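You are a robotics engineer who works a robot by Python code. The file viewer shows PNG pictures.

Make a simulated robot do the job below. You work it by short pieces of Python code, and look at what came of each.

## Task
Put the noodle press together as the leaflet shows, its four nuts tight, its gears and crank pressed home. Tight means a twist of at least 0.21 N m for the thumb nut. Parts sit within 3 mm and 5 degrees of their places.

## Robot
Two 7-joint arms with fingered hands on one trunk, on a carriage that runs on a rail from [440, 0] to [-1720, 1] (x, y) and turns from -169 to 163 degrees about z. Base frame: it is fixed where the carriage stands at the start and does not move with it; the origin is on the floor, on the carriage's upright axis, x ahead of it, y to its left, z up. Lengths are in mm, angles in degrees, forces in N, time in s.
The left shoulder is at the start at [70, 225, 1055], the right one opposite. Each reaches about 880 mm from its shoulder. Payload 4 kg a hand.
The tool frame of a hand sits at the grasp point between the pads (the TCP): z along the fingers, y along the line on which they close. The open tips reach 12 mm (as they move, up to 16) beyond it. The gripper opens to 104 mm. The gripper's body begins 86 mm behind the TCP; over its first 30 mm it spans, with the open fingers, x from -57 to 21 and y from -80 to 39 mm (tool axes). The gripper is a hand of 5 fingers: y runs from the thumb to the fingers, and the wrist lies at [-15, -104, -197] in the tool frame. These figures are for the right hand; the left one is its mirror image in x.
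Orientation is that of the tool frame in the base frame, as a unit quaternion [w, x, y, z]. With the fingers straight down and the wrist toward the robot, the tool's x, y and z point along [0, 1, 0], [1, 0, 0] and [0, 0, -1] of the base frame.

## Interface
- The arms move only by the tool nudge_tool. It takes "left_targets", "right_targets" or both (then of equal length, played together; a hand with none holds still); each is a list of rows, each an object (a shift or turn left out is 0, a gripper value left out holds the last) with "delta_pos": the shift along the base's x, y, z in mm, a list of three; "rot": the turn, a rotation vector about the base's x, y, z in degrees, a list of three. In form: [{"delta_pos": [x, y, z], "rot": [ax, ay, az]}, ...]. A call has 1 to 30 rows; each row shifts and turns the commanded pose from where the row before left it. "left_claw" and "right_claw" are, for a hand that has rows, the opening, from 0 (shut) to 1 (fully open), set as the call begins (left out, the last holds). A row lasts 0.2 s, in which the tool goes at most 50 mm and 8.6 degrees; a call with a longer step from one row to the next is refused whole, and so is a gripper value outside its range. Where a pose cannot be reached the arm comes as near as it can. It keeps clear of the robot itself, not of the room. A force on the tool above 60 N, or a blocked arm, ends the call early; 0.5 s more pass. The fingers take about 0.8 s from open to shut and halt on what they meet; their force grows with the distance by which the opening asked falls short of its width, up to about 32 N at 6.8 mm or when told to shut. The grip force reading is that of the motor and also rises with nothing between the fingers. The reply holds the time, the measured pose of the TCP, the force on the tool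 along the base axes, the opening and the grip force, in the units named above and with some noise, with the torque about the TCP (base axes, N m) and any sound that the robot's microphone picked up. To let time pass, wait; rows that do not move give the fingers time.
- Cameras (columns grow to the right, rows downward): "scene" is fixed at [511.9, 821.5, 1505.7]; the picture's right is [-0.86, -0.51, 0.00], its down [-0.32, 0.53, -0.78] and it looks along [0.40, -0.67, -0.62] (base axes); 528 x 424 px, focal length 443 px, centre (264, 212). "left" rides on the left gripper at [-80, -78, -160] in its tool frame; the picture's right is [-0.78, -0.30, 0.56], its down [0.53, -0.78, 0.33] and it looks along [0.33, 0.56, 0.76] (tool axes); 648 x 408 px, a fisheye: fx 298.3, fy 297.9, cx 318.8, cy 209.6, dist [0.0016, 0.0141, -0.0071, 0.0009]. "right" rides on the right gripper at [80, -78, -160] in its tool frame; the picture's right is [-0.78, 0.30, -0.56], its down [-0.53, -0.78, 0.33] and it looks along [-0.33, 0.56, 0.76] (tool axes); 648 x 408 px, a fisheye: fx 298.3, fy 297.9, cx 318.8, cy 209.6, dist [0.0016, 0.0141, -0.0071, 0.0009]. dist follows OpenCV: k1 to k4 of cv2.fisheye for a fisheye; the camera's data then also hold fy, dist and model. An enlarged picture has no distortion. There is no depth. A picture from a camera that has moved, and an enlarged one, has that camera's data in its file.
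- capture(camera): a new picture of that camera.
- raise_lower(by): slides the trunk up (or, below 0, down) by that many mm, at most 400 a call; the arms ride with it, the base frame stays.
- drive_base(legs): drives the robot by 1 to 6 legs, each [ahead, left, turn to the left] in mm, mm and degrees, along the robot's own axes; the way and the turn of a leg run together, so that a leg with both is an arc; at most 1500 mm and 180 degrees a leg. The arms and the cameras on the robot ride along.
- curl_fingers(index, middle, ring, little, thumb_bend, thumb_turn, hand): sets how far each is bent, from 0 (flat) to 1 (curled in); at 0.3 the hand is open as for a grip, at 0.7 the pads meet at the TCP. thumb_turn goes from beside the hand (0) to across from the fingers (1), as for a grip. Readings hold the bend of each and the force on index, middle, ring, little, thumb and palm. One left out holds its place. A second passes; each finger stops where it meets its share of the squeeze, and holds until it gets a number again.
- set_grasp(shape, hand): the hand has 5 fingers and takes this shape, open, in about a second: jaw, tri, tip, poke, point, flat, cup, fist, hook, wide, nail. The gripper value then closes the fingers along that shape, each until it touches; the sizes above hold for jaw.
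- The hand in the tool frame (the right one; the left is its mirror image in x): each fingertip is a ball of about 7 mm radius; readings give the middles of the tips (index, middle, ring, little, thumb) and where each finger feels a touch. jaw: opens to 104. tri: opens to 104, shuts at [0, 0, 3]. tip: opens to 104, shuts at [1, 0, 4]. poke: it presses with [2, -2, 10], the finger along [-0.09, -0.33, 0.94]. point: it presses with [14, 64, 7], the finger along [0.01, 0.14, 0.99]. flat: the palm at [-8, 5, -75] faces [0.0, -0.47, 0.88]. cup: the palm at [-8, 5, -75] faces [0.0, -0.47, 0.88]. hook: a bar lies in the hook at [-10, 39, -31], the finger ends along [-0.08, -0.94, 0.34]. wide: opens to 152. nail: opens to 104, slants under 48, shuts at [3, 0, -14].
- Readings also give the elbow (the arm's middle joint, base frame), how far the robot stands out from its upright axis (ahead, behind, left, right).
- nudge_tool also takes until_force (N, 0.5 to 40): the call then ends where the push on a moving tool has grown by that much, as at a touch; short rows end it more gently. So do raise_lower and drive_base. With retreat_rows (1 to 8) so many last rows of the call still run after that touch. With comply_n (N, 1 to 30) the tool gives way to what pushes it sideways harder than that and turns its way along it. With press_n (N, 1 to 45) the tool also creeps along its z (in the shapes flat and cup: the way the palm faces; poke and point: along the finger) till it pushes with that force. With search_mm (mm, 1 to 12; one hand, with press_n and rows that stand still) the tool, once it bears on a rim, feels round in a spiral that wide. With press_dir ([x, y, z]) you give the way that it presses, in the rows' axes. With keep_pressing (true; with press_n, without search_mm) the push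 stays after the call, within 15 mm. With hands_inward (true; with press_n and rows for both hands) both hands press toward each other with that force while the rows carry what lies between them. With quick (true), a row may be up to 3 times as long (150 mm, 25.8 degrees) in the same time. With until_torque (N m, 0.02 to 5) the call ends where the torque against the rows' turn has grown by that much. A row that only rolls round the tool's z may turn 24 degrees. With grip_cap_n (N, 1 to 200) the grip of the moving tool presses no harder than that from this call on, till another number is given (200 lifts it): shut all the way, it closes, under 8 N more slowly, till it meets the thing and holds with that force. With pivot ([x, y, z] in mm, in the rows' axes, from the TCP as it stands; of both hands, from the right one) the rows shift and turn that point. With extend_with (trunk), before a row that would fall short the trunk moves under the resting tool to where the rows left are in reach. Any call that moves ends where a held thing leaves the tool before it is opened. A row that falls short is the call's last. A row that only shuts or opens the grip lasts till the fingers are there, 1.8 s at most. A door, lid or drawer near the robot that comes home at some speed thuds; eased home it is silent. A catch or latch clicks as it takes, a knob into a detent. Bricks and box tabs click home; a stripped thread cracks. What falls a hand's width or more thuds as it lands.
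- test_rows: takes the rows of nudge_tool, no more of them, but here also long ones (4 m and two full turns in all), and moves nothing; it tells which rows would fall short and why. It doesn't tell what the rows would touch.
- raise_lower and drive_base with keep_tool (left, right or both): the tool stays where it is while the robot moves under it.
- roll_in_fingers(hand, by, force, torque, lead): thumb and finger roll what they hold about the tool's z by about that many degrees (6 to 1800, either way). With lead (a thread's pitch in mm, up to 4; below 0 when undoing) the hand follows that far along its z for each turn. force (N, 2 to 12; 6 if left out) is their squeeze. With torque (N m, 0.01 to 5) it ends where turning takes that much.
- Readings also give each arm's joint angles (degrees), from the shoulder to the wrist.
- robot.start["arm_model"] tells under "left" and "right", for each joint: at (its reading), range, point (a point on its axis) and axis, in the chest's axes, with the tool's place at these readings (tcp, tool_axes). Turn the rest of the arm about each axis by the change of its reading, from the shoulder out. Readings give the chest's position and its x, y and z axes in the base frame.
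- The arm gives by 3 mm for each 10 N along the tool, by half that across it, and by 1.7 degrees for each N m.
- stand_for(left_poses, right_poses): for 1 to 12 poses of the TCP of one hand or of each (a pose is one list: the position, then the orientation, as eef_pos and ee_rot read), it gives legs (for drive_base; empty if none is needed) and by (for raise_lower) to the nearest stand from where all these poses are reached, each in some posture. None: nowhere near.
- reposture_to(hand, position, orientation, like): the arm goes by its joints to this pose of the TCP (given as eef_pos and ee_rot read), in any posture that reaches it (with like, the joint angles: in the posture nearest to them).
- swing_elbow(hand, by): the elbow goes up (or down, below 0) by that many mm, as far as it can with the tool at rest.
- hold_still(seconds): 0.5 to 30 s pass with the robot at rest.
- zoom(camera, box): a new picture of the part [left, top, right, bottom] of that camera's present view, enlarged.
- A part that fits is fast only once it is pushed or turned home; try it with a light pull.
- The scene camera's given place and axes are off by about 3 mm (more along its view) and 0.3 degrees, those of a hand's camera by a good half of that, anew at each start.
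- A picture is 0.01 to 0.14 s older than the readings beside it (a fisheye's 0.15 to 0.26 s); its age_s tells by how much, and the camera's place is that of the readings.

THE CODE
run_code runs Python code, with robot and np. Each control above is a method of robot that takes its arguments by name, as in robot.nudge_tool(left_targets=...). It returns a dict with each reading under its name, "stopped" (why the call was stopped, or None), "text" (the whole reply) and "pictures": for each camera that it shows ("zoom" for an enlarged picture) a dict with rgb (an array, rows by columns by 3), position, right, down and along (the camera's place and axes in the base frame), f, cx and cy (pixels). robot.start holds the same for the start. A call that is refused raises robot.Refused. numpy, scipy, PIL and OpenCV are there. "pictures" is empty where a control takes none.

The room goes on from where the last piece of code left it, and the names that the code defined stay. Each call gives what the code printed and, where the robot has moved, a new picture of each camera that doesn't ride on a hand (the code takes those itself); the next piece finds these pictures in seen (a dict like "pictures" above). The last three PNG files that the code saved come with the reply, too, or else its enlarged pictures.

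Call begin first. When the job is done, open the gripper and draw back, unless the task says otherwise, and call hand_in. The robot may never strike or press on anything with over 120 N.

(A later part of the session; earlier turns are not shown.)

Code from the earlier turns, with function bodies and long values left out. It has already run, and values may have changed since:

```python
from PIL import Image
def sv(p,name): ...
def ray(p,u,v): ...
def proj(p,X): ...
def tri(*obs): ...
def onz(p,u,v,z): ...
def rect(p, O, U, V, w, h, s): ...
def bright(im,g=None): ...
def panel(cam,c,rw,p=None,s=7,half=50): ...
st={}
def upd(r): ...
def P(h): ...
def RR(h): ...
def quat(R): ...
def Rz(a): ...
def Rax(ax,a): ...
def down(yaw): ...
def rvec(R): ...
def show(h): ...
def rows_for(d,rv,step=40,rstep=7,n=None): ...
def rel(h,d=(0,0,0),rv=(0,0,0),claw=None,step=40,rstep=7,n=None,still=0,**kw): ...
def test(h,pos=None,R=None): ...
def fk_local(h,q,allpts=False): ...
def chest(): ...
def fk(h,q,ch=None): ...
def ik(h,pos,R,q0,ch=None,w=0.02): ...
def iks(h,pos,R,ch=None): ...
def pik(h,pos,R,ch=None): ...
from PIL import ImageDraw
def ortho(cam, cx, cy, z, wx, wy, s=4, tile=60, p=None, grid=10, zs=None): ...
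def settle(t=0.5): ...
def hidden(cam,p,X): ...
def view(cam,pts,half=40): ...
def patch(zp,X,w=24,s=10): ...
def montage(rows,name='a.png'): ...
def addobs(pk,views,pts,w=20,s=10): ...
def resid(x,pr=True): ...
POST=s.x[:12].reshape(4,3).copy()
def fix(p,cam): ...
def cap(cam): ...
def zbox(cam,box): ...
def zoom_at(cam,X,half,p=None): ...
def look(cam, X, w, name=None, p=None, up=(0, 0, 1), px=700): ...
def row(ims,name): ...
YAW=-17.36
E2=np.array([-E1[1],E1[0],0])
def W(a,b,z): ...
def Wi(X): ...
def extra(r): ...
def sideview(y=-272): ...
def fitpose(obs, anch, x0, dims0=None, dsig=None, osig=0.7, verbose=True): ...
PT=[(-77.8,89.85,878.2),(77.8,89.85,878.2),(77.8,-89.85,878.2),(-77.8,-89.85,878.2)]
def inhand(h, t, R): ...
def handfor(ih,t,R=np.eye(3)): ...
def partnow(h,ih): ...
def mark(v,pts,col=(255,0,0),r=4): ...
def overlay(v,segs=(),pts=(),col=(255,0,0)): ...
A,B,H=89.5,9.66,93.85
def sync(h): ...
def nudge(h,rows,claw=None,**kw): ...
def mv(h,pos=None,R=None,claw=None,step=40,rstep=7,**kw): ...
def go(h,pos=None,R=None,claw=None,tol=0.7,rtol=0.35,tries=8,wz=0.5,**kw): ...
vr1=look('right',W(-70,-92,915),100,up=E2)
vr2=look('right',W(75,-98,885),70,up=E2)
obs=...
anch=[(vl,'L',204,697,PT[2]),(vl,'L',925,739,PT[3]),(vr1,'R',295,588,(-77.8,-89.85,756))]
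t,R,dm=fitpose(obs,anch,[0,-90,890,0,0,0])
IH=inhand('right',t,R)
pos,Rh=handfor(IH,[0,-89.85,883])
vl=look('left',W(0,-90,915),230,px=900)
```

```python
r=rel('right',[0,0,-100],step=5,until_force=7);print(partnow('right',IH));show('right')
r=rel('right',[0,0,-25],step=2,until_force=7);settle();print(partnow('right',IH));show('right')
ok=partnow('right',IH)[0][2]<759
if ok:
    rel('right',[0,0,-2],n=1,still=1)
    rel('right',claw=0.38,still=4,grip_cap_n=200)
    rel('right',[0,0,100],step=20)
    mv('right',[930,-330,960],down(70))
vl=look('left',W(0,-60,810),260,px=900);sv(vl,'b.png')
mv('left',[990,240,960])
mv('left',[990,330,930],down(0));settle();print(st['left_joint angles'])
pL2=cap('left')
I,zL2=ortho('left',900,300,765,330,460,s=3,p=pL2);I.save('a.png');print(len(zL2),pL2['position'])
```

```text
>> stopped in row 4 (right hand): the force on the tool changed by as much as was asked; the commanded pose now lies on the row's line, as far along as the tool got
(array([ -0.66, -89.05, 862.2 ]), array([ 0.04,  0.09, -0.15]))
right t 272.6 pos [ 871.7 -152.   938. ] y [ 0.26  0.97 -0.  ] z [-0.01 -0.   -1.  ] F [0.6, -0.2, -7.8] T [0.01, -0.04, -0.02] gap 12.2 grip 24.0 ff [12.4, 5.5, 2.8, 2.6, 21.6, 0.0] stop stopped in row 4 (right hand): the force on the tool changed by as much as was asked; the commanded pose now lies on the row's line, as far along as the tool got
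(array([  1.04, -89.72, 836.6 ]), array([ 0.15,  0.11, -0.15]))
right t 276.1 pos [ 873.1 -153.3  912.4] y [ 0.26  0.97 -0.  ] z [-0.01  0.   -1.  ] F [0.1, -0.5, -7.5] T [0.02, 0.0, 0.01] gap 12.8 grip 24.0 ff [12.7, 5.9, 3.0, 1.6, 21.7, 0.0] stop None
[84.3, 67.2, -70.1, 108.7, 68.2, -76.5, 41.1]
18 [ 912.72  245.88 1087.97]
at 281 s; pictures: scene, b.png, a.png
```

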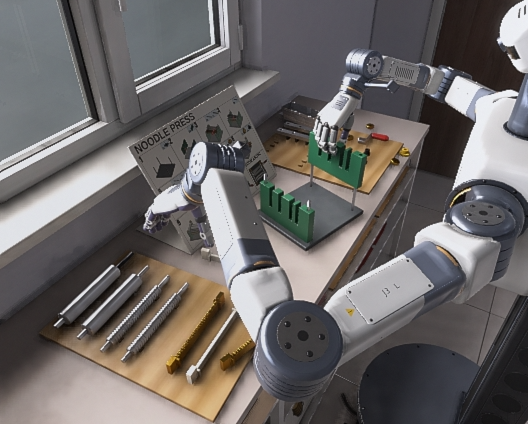

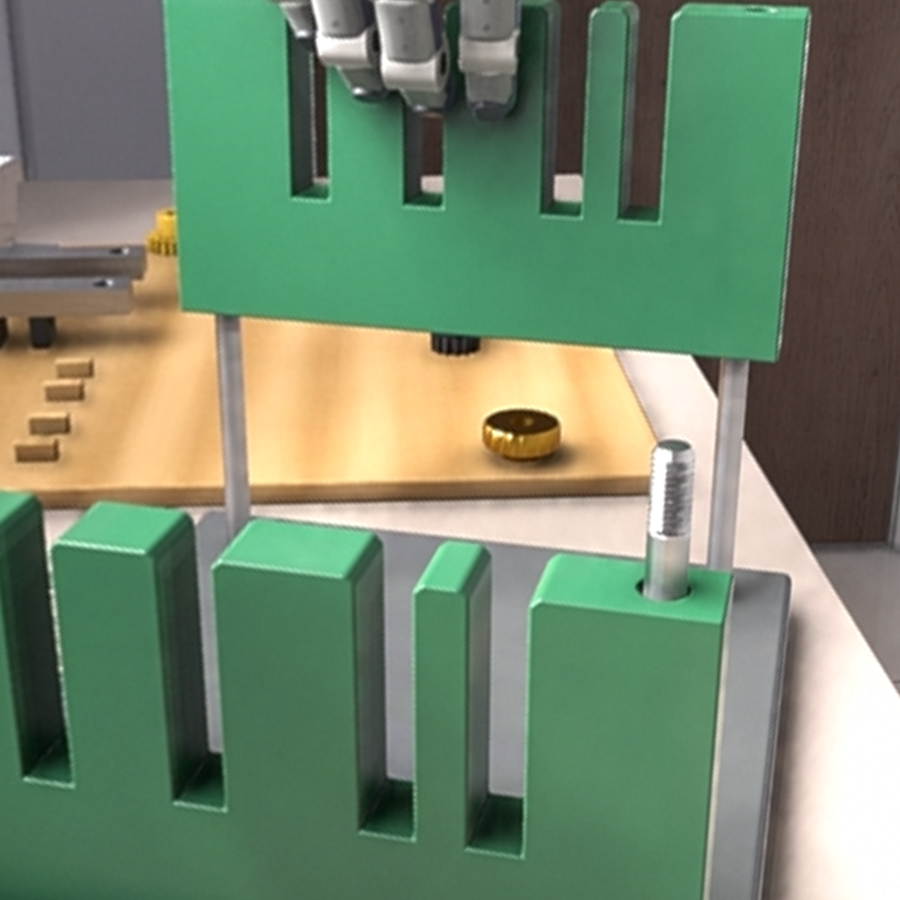

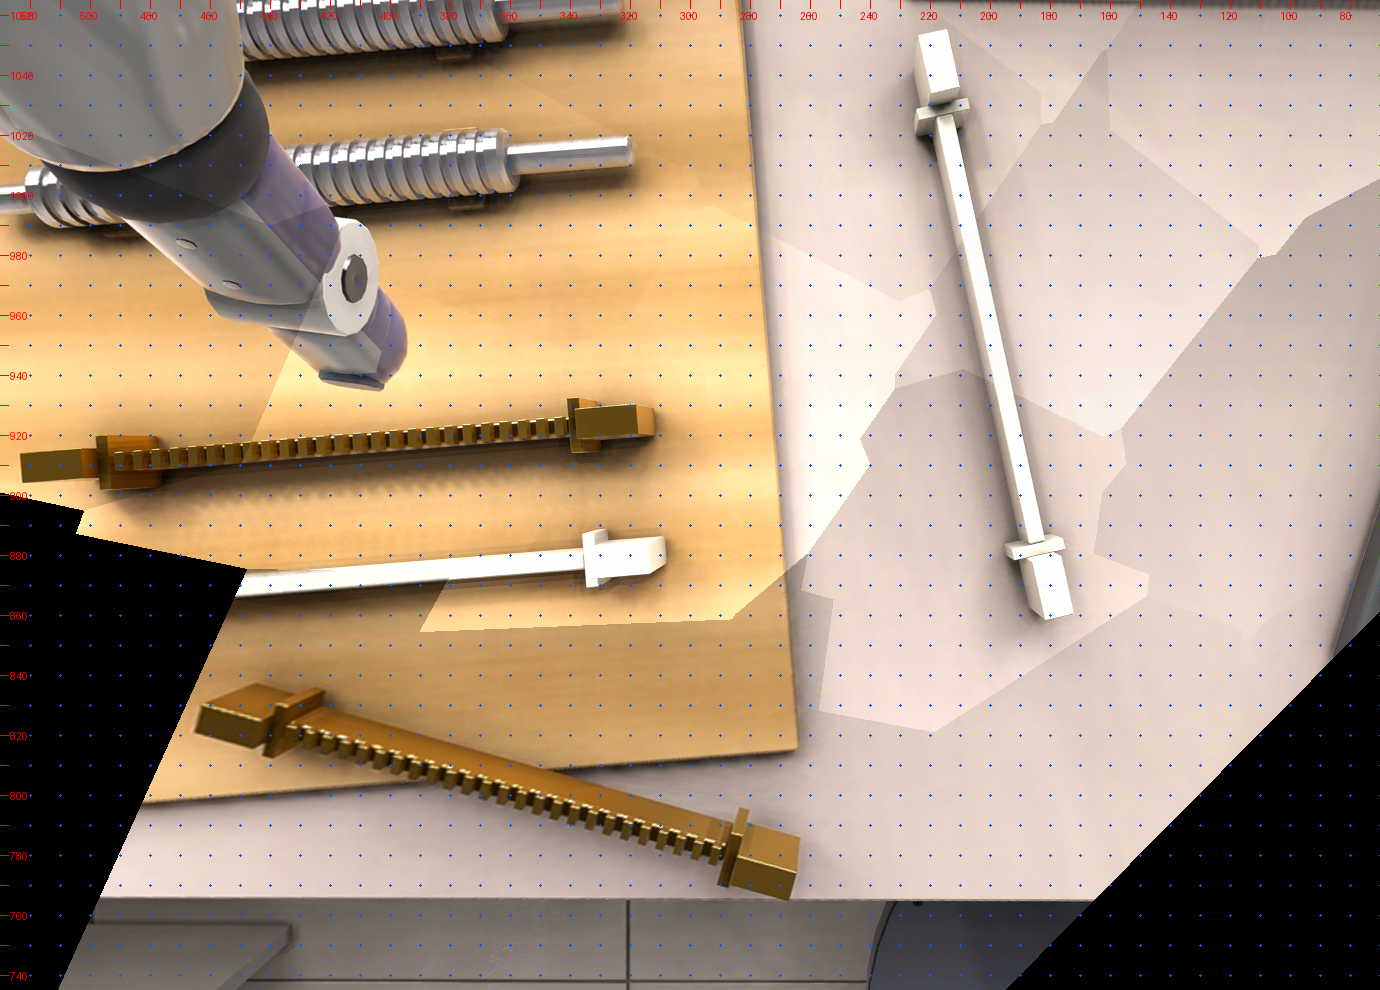

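```python
sync('right')
for k in range(5):
    z=partnow('right',IH)[0][2]
    if z<758.5: break
    if z>772: rel('right',[0,0,768-z],step=5,until_force=7)
    else: rel('right',[0,0,-20],step=2,until_force=7)
    settle();print(partnow('right',IH),st['right_wrist_force'])
ok=partnow('right',IH)[0][2]<759
if ok:
    rel('right',[0,0,-2],n=1,still=1)
    rel('right',claw=0.38,still=4,grip_cap_n=200)
    rel('right',[0,0,100],step=20)
    mv('right',[930,-300,960],down(70));settle()
    sv(look('right',W(0,0,810),280,px=900),'a.png')
```

```text
(array([ -0.14, -89.72, 769.6 ]), array([ 0.04,  0.09, -0.15])) [2.1, 0.9, -6.8]
  >> stopped in row 10 (right hand): the force on the tool changed by as much as was asked; the commanded pose now lies on the row's line, as far along as the tool got
(array([  0.83, -88.79, 756.9 ]), array([ 0.04,  0.09, -0.15])) [1.9, -1.0, -5.0]
at 295 s; pictures: scene, a.png
```

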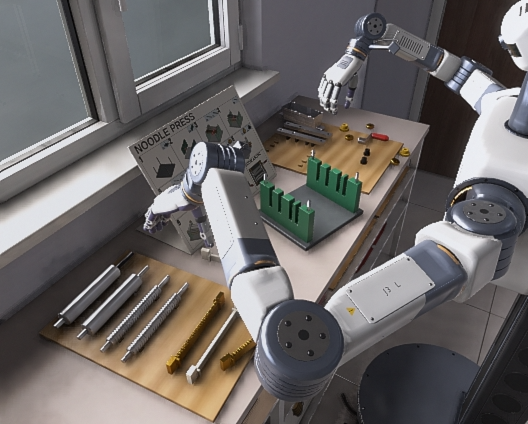

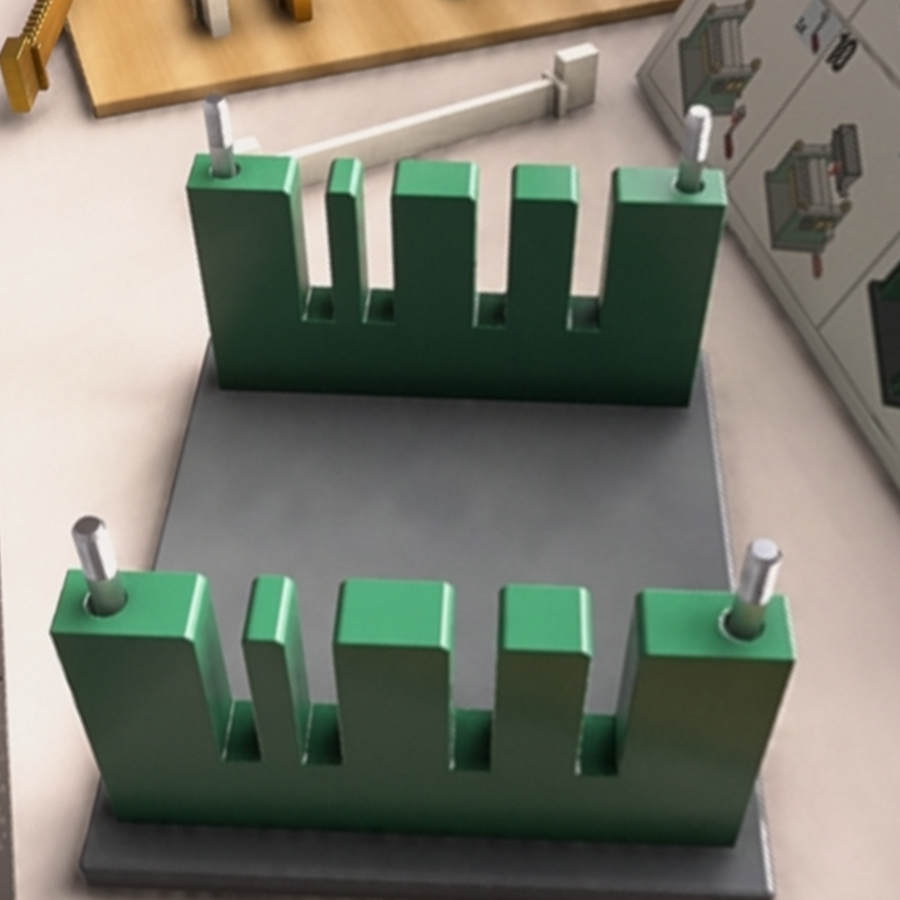

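```python
def frame_ortho(cam,C,ang,L,Wd,s=6,p=None,tile=45,vertical=False,grid=10):
    # picture of a strip: image right = direction ang (deg, heading) ; centre C ; horizontal plane (or vertical plane through the axis)
    if p is None: p=cap(cam)
    C=np.asarray(C,float);U=np.array([np.cos(np.radians(ang)),np.sin(np.radians(ang)),0])
    V=np.array([0,0,-1.]) if vertical else np.cross(U,[0,0,1.])
    O=C-U*L/2-V*Wd/2
    im,uv=rect(p,O,U,V,L,Wd,s);zs=[];H_,W_=p['rgb'].shape[:2]
    u0,u1=max(0,uv[...,0].min()),min(W_,uv[...,0].max());v0,v1=max(0,uv[...,1].min()),min(H_,uv[...,1].max())
    stp=tile*1.3;nu=max(1,int(np.ceil((u1-u0)/stp)));nv=max(1,int(np.ceil((v1-v0)/stp)));best=np.full(im.shape[:2],1e9)
    for i in range(nu):
        for j in range(nv):
            u=u0+(i+.5)*(u1-u0)/nu;v=v0+(j+.5)*(v1-v0)/nv
            if not ((np.abs(uv[...,0]-u)<stp/2)&(np.abs(uv[...,1]-v)<stp/2)).any(): continue
            l=int(np.clip(u-tile,0,W_-2*tile));t=int(np.clip(v-tile,0,H_-2*tile))
            zp=zbox(cam,[l,t,l+2*tile,t+2*tile])
            i2,uv2=rect(zp,O,U,V,L,Wd,s);Hh,Ww=zp['rgb'].shape[:2]
            d=np.maximum(np.abs(uv2[...,0]-Ww/2)/Ww,np.abs(uv2[...,1]-Hh/2)/Hh)
            m=(d<0.495)&(d<best);im[m]=i2[m];best[m]=d[m]
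    I=Image.fromarray(im);D=ImageDraw.Draw(I)
    if grid:
        for a in np.arange(-np.floor(L/2/grid)*grid,L/2,grid):
            u=(a+L/2)*s-.5;D.line([(u,0),(u,6)],fill=(255,0,0))
            if a%(2*grid)==0: D.text((u-8,7),str(int(a)),fill=(255,0,0))
            for b in np.arange(-np.floor(Wd/2/grid)*grid,Wd/2,grid):
                v=(Wd/2-b)*s-.5;D.point([(u,v),(u+1,v),(u,v+1),(u-1,v),(u,v-1)],fill=(255,0,0) if b==0 else (0,90,255))
    view={'rgb':np.array(I),'O':O,'U':U,'V':V,'s':s,'position':p['position']}
    return view
_ray=ray
def ray(p,u,v):
    if 'O' in p:
        X=p['O']+p['U']*(u+.5)/p['s']+p['V']*(v+.5)/p['s'];d=X-p['position'];return np.array(p['position'],float),d/np.linalg.norm(d)
    return _ray(p,u,v)
def col(ims,name):
    ims=[i['rgb'] if isinstance(i,dict) else np.asarray(i) for i in ims];w=max(i.shape[1] for i in ims)
    Image.fromarray(np.vstack([np.pad(i,((0,4),(0,w-i.shape[1]),(0,0))) for i in ims])).save(name)
mv('left',[850,470,900],down(0));settle();print(st['left_joint angles']);p=cap('left');print(p['position'])
c1=frame_ortho('left',[917,411,766],-86.0,220,44,p=p,vertical=True)
s1=frame_ortho('left',[873,408,766],-86.0,220,44,p=p,vertical=True)
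c2t=frame_ortho('left',[803,359,778],-104.5,220,44,p=p)
mv('left',[960,490,900],down(0));settle();p=cap('left');print(p['position'])
c1t=frame_ortho('left',[917,411,780],-86.0,220,44,p=p)
s1t=frame_ortho('left',[873,408,780],-86.0,220,44,p=p)
col([c1,s1,c1t,s1t,c2t],'a.png')
```

```text
[76.2, 103.2, -71.0, 120.3, 82.7, -58.2, 21.1]
[ 773.02  386.18 1059.57]
[ 880.43  404.58 1058.57]
at 299 s; pictures: scene, a.png
```

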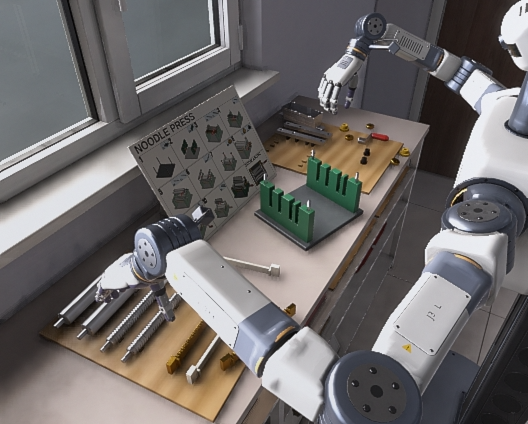

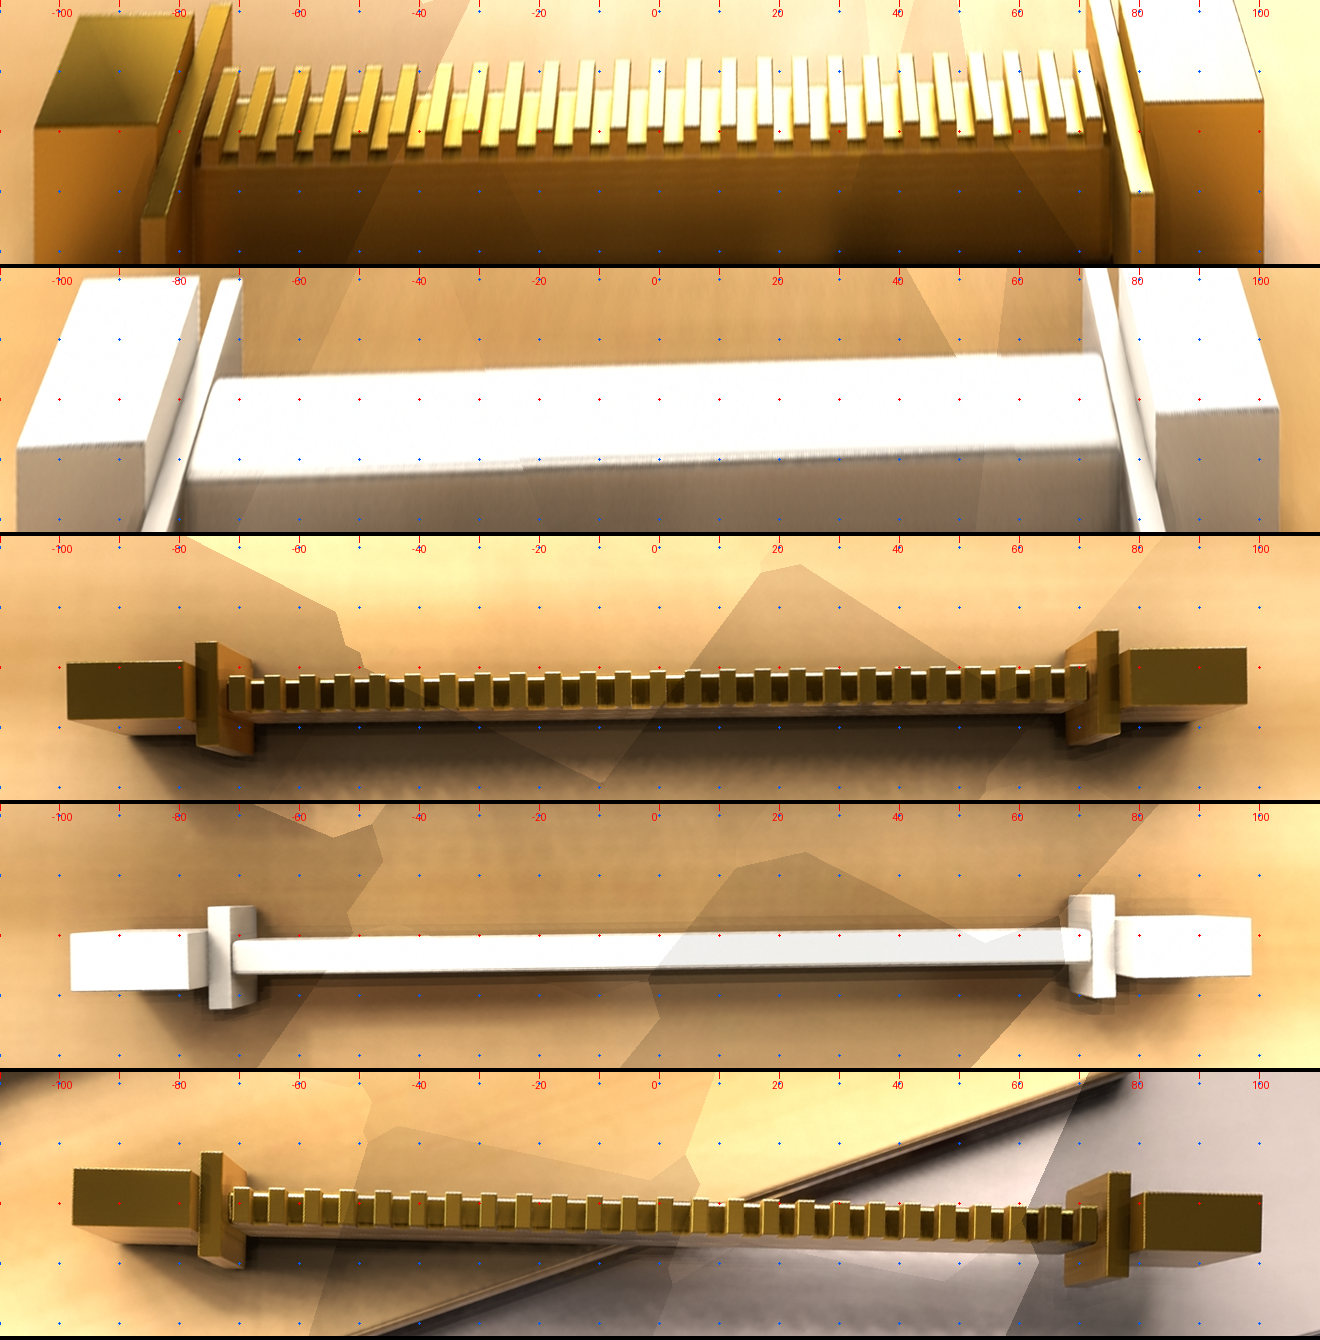

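```python
print('comb blkR',tri((c1,1263,100),(c1t,1247,168)),'blkL',tri((c1,35,127),(c1t,67,183)))
print('collar',tri((c1,1154,193),(c1t,1119,197)),tri((c1,141,218),(c1t,196,209)),'tooth',tri((c1,657,127),(c1t,659,168)))
print('scr blk',tri((s1,1279,140),(s1t,1251,171)),tri((s1,17,180),(s1t,71,187)),'bar',tri((s1,1100,85),(s1t,1090,125)),tri((s1,188,206),(s1t,234,170)))
YS=-78
go('left',[956,198,900],down(YS),claw=0.2,tries=0,step=35);settle();print(st['left_joint angles'],st['left_elbow']);p=cap('left');print(p['position']);sv(p,'b.png')
s2t=frame_ortho('left',[956,198,774],12.0,220,44,p=p)
s2v=frame_ortho('left',[956,198,760],12.0,220,60,p=p,vertical=True)
pr=cap('right')
s2r=frame_ortho('right',[956,198,760],12.0,220,60,p=pr,vertical=True)
col([s2t,s2v,s2r],'a.png')
```

```text
comb blkR (array([917.2, 314.1, 784.1]), [0.1, 0.1]) blkL (array([901.2, 506.9, 785.1]), [0.1, 0.1])
collar (array([911.7, 333.2, 778.1]), [0.2, 0.2]) (array([898.8, 487.5, 778.7]), [0.1, 0.1]) tooth (array([911.1, 410.5, 778.6]), [0.2, 0.2])
scr blk (array([873.4, 310.2, 783.2]), [0.1, 0.1]) (array([857.3, 503.5, 784.6]), [0.0, 0.0]) bar (array([879. , 334.3, 771.2]), [0.0, 0.0]) (array([861.3, 479.8, 773.9]), [0.1, 0.1])
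[80.3, 54.9, -69.8, 97.7, 107.8, -72.7, -37.7] [703.5, 492.3, 1028.4]
[ 859.51  256.89 1058.16]
at 302 s; pictures: scene, b.png, a.png
```

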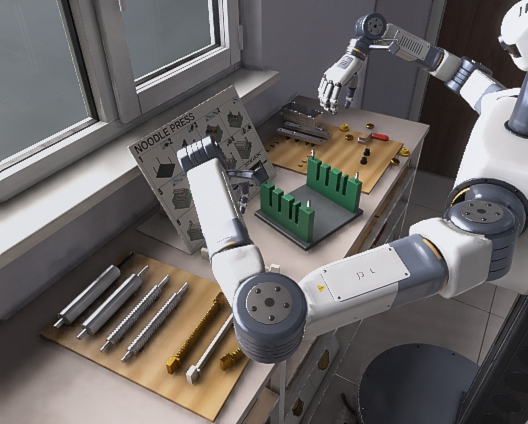

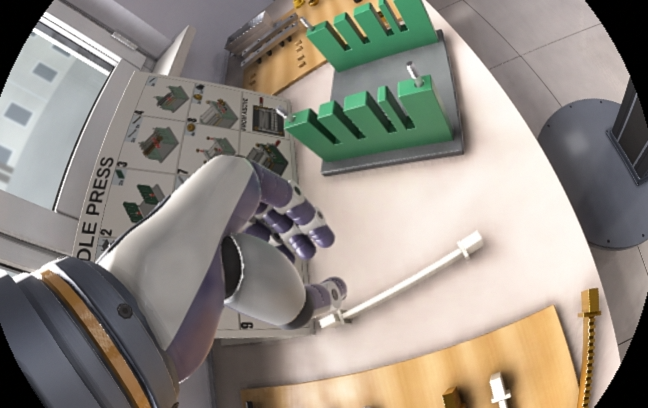

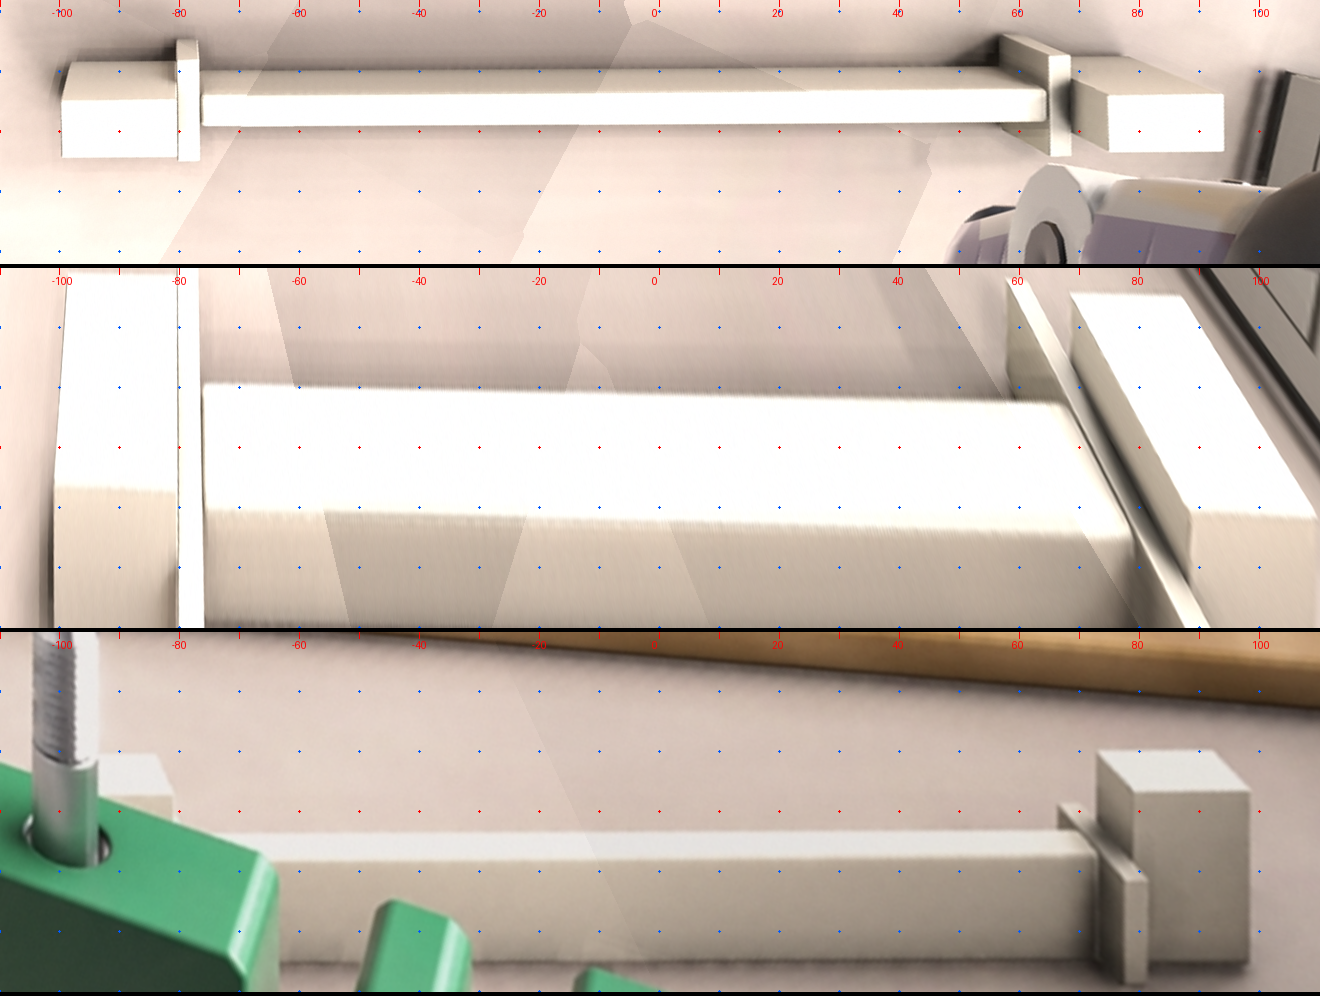

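```python
a=tri((s2t,1224,151),(s2r,1250,159));b=tri((s2t,1108,95),(s2r,1097,119));print(a,b)
zt=(a[0][2]+b[0][2])/2
e1=onz(s2t,1224,123,zt);e0=onz(s2t,62,128,zt);print(e0,e1,np.linalg.norm(e1-e0))
C=(e0+e1)/2;ang=np.degrees(np.arctan2(*(e1-e0)[1::-1]));print(C,ang)
print('bar',onz(s2t,660,107,zt-12))
upd(robot.set_grasp(shape='jaw',hand='left'))
go('left',[C[0],C[1],zt+25],down(ang-90),claw=0.25,tries=3);show('left');print(st['left_fingertips'])
p=cap('left');s2t=frame_ortho('left',[C[0],C[1],zt],ang,220,44,p=p);
row([look('left',[C[0],C[1],zt],120),look('right',[C[0],C[1],zt],220)],'b.png');col([s2t],'a.png')
```

```text
(array([1051.4,  213.5,  767.3]), [1.4, 1.4]) (array([1030.4,  218.7,  767.3]), [1.2, 1.2])
[858.4 176.  767.3] [1052.2  218.1  767.3] 198.32006958449773
[955.3  197.05 767.3 ] 12.25618163179811
bar [961.5 198.4 755.3]
left t 307.7 pos [956.6 196.6 791.5] y [ 0.21 -0.98  0.  ] z [ 0.  0. -1.] F [-0.5, -0.2, 0.2] T [-0.02, 0.0, 0.0] gap 26.2 grip 0.1 ff [0.0, 0.1, 0.1, 0.1, 0.0, 0.1] stop None
[[-6.1, 19.3, 4.5], [10.9, 20.1, 5.1], [27.7, 19.6, 0.7], [42.7, 22.9, -11.7], [-0.1, -20.9, 2.8]]
at 308 s; pictures: scene, b.png, a.png
```

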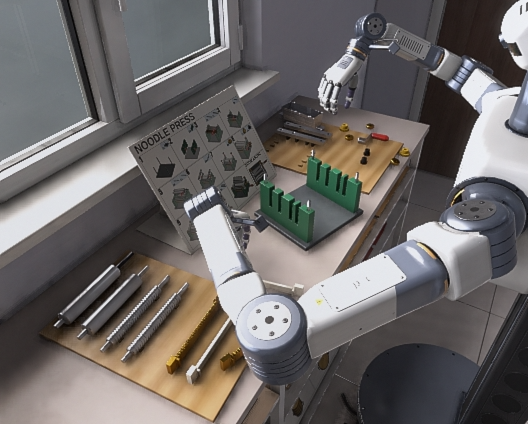

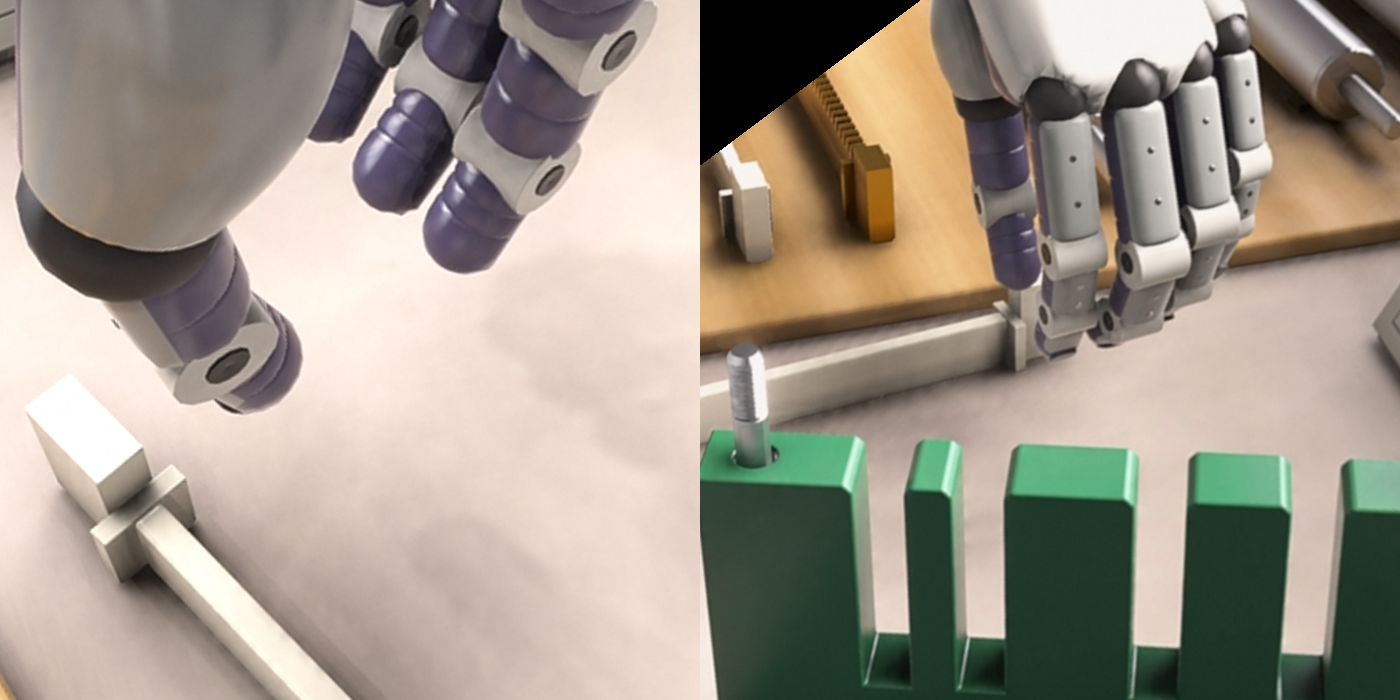

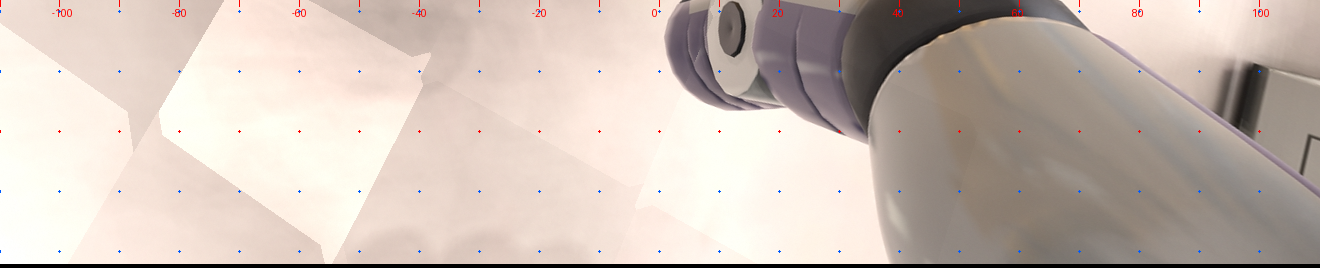

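```python
mv('left',[956,197,900]);mv('left',[930,290,930],down(-30));settle()
p=cap('left');sv(p,'b.png')
I,_=ortho('left',880,260,767,300,400,s=3,p=p);I.save('a.png');print(p['position'])
```

```text
[ 820.86  258.56 1088.57]
at 311 s; pictures: scene, b.png, a.png
```

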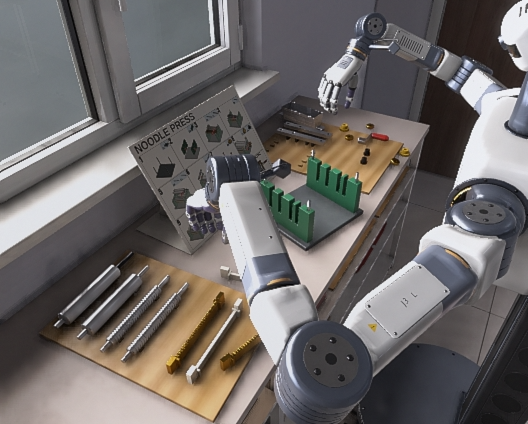

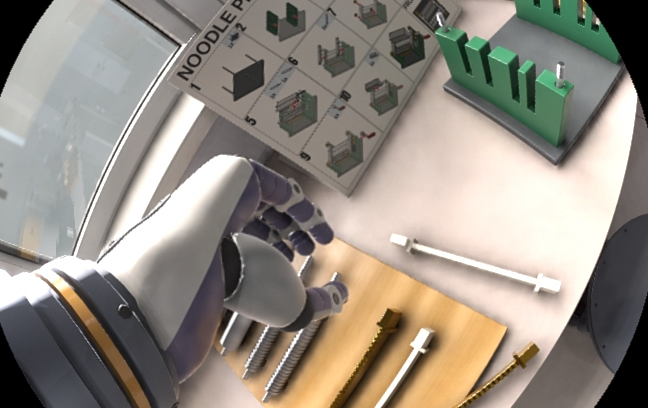

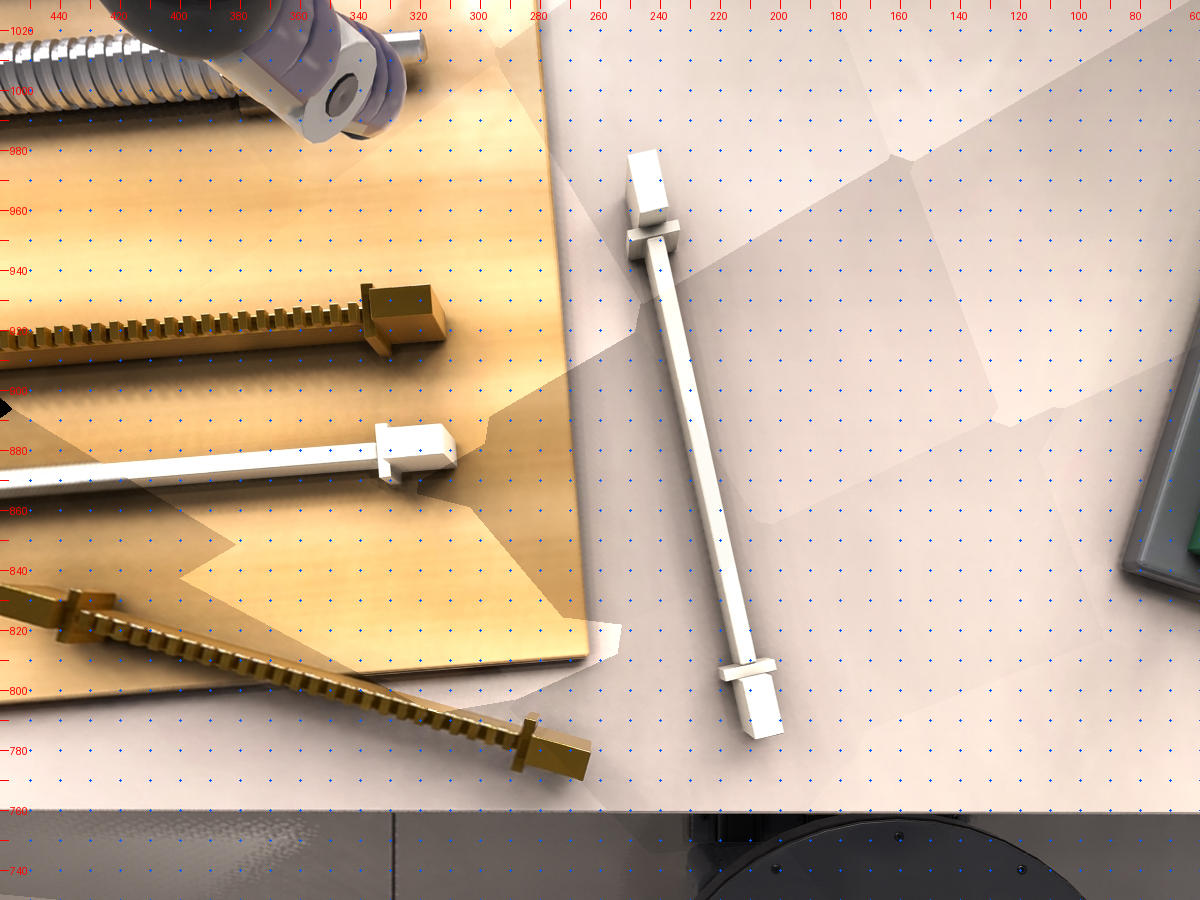

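```python
pr=cap('right');print(pr['position'],P('right'))
ims=[]
for X in [POST[0],POST[1],POST[2],np.array([917.2,314.1,784.1]),np.array([873.4,310.2,783.2])]:
    v=look('right',X,40,p=pr,px=280);ims.append(overlay(v,pts=[X]));print(proj(pr,X))
ims2=[]
p=cap('left')
for X in [POST[0],POST[1],POST[2],np.array([917.2,314.1,784.1]),np.array([873.4,310.2,783.2])]:
    v=look('left',X,40,p=p,px=280);ims2.append(overlay(v,pts=[X]));print(proj(p,X))
montage([ims,ims2])
```

```text
[ 826.56 -346.92 1117.64] [ 930.3 -300.6  960.1]
[244.95  20.09]
[331.32  80.14]
[291.68 165.49]
[275.68   5.18]
[258.41  -1.68]
[561.19  62.4 ]
[439.19  12.74]
[512.75 -49.99]
[394.4  313.81]
[429.35 334.13]
at 311 s; pictures: a.png
```

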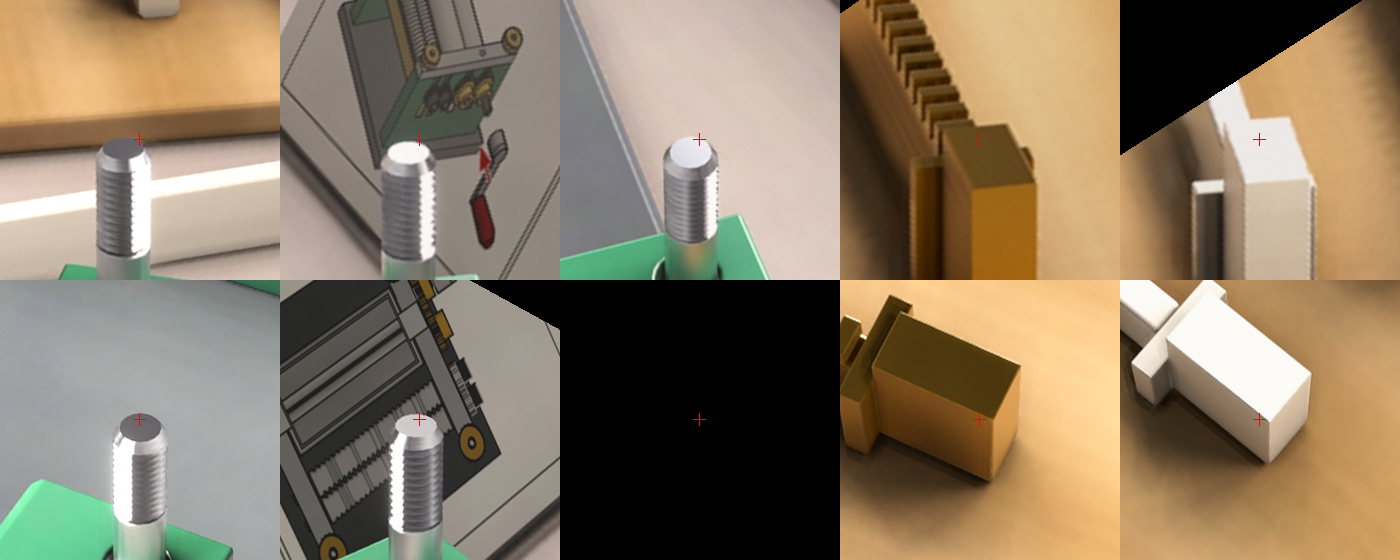

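```python
C=np.array([880.9,225.8,774]);ang=12.3
go('left',[C[0],C[1],880],down(ang-90),claw=0.25,tries=0);
go('left',[C[0],C[1],800],down(ang-90),tries=2);show('left');print(st['left_joint angles'])
p=cap('left');s2t=frame_ortho('left',C,ang,220,44,p=p);s2u=frame_ortho('left',C-[0,0,12],ang,220,44,p=p)
col([s2t,s2u],'a.png')
```

```text
left t 316.3 pos [882.2 225.6 800.7] y [ 0.22 -0.98  0.  ] z [ 0. -0. -1.] F [-0.3, 0.4, -1.1] T [0.02, -0.02, 0.01] gap 26.2 grip 0.1 ff [0.0, 0.0, 0.0, 0.0, 0.0, 0.0] stop None
[68.1, 68.7, -74.3, 112.8, 104.2, -58.7, -41.3]
at 316 s; pictures: scene, a.png
```

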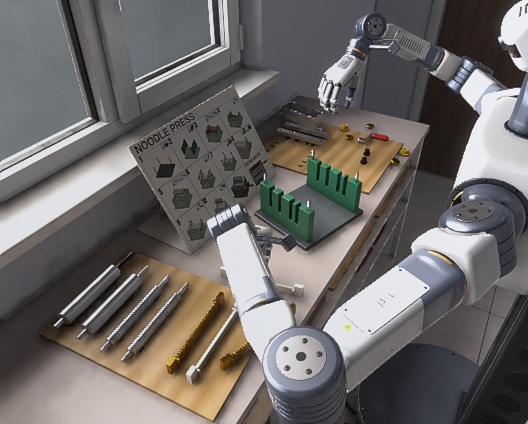

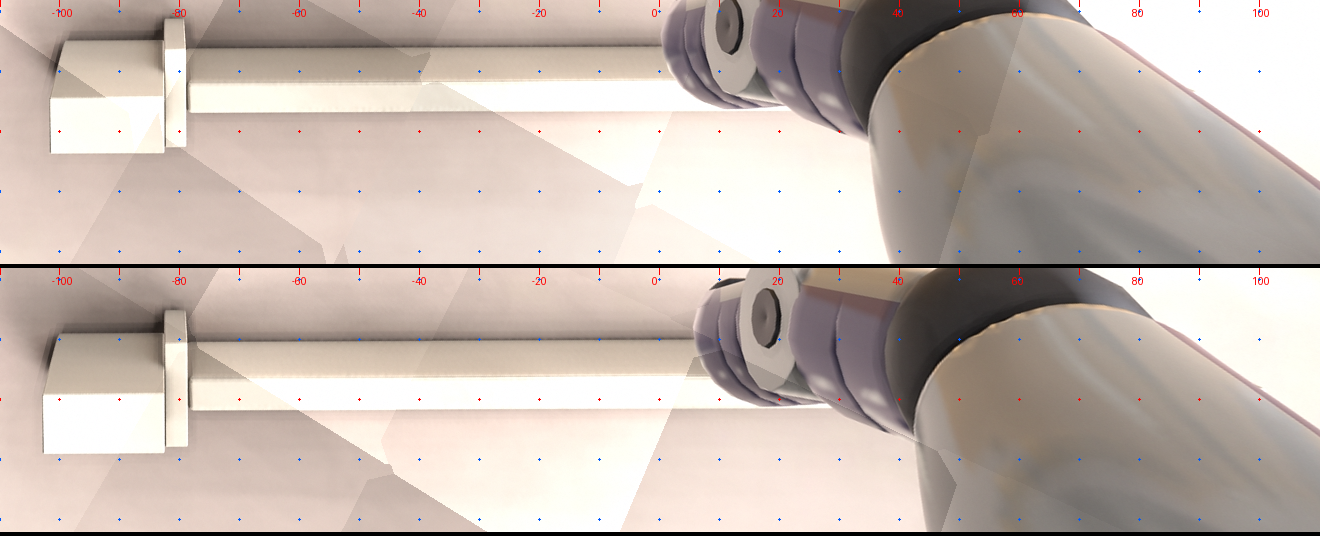

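```python
settle(2);p=cap('left');a=frame_ortho('left',C,ang,220,44,p=p);print(p['position'])
mv('left',[C[0],C[1],900]);settle(1);p=cap('left');b=frame_ortho('left',C,ang,220,44,p=p);print(p['position'])
mv('left',[930,290,930],down(-30));settle(1);p=cap('left');c=frame_ortho('left',C,ang,220,44,p=p);print(p['position'])
col([a,b,c],'a.png')
```

```text
[782.8  285.67 959.07]
[ 783.4   285.67 1058.87]
[ 820.66  258.05 1088.68]
at 323 s; pictures: scene, a.png
```

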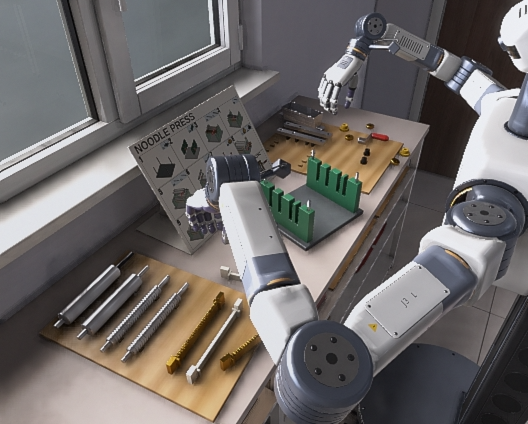

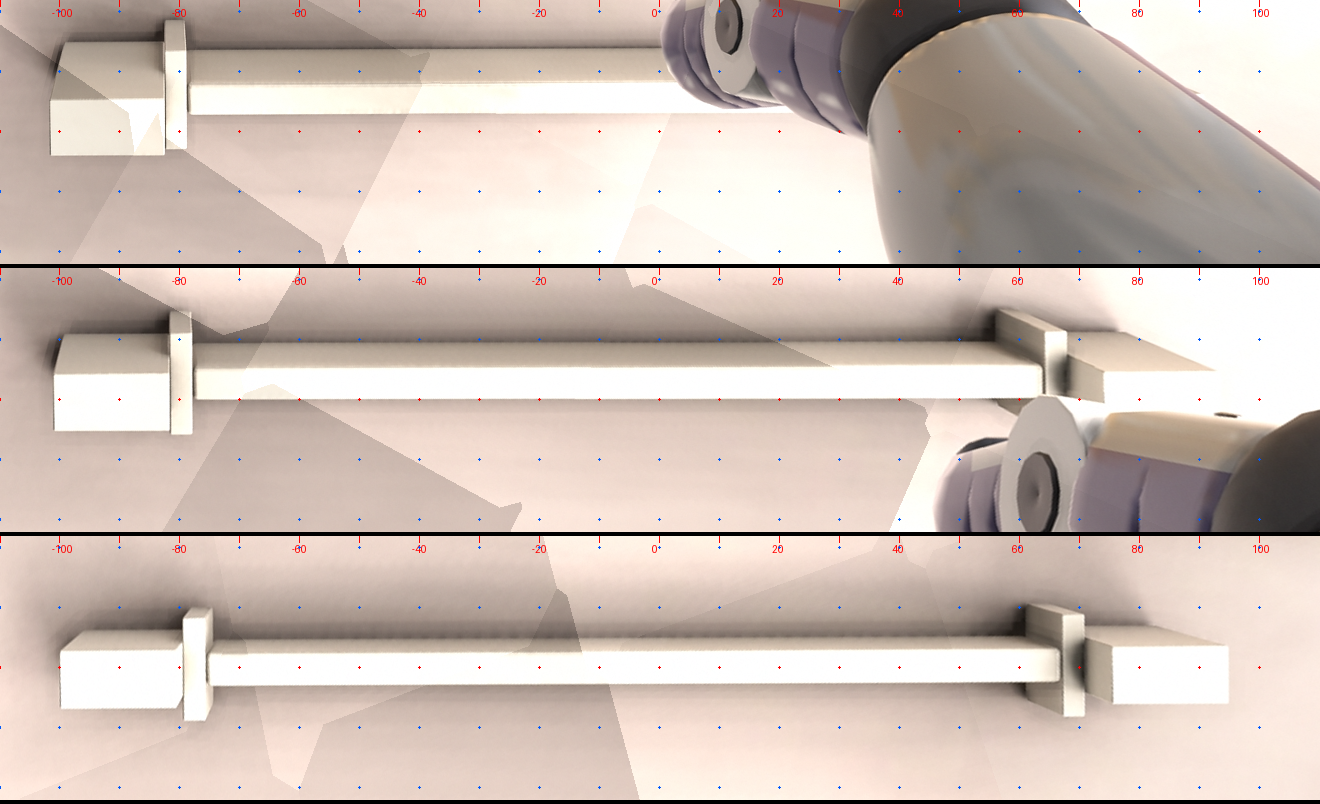

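```python
def UN(ang):
    a=np.radians(ang);return np.array([np.cos(a),np.sin(a),0]),np.array([-np.sin(a),np.cos(a),0])
U,N=UN(ang);C2=C-3.8*U+0.6*N
mv('left',[C2[0],C2[1],880],down(ang-90))
mv('left',[C2[0],C2[1],785],step=25)
mv('left',[C2[0],C2[1],762],step=6,until_force=4);settle();show('left')
p=cap('left');a=frame_ortho('left',[C2[0],C2[1],774],ang,220,44,p=p);v0=look('left',[C2[0],C2[1],758],70,p=p)
rel('left',claw=0,still=5,grip_cap_n=14);show('left');print(st['left_fingertips'])
p=cap('left');b=frame_ortho('left',[C2[0],C2[1],774],ang,220,44,p=p);v1=look('left',[C2[0],C2[1],758],70,p=p)
col([a,b],'a.png');row([v0,v1],'b.png')
```

```text
left t 328.3 pos [877.5 225.2 761.7] y [ 0.21 -0.98  0.  ] z [ 0.  0. -1.] F [-0.8, 0.2, 0.0] T [-0.03, -0.01, -0.04] gap 26.2 grip 0.1 ff [0.0, 0.1, 0.0, 0.0, 0.1, 0.0] stop None
left t 330.6 pos [877.4 225.5 763.8] y [ 0.21 -0.98  0.  ] z [ 0.  0. -1.] F [0.3, 0.1, 1.3] T [-0.04, -0.02, -0.06] gap 0.9 grip 14.1 ff [8.2, 3.3, 1.5, 0.0, 11.6, 0.0] stop None
[[-5.4, 8.0, 4.6], [10.9, 6.5, 3.4], [27.0, 4.3, -0.1], [42.8, 4.5, -11.9], [-1.0, -7.6, 1.6]]
at 331 s; pictures: scene, a.png, b.png
```

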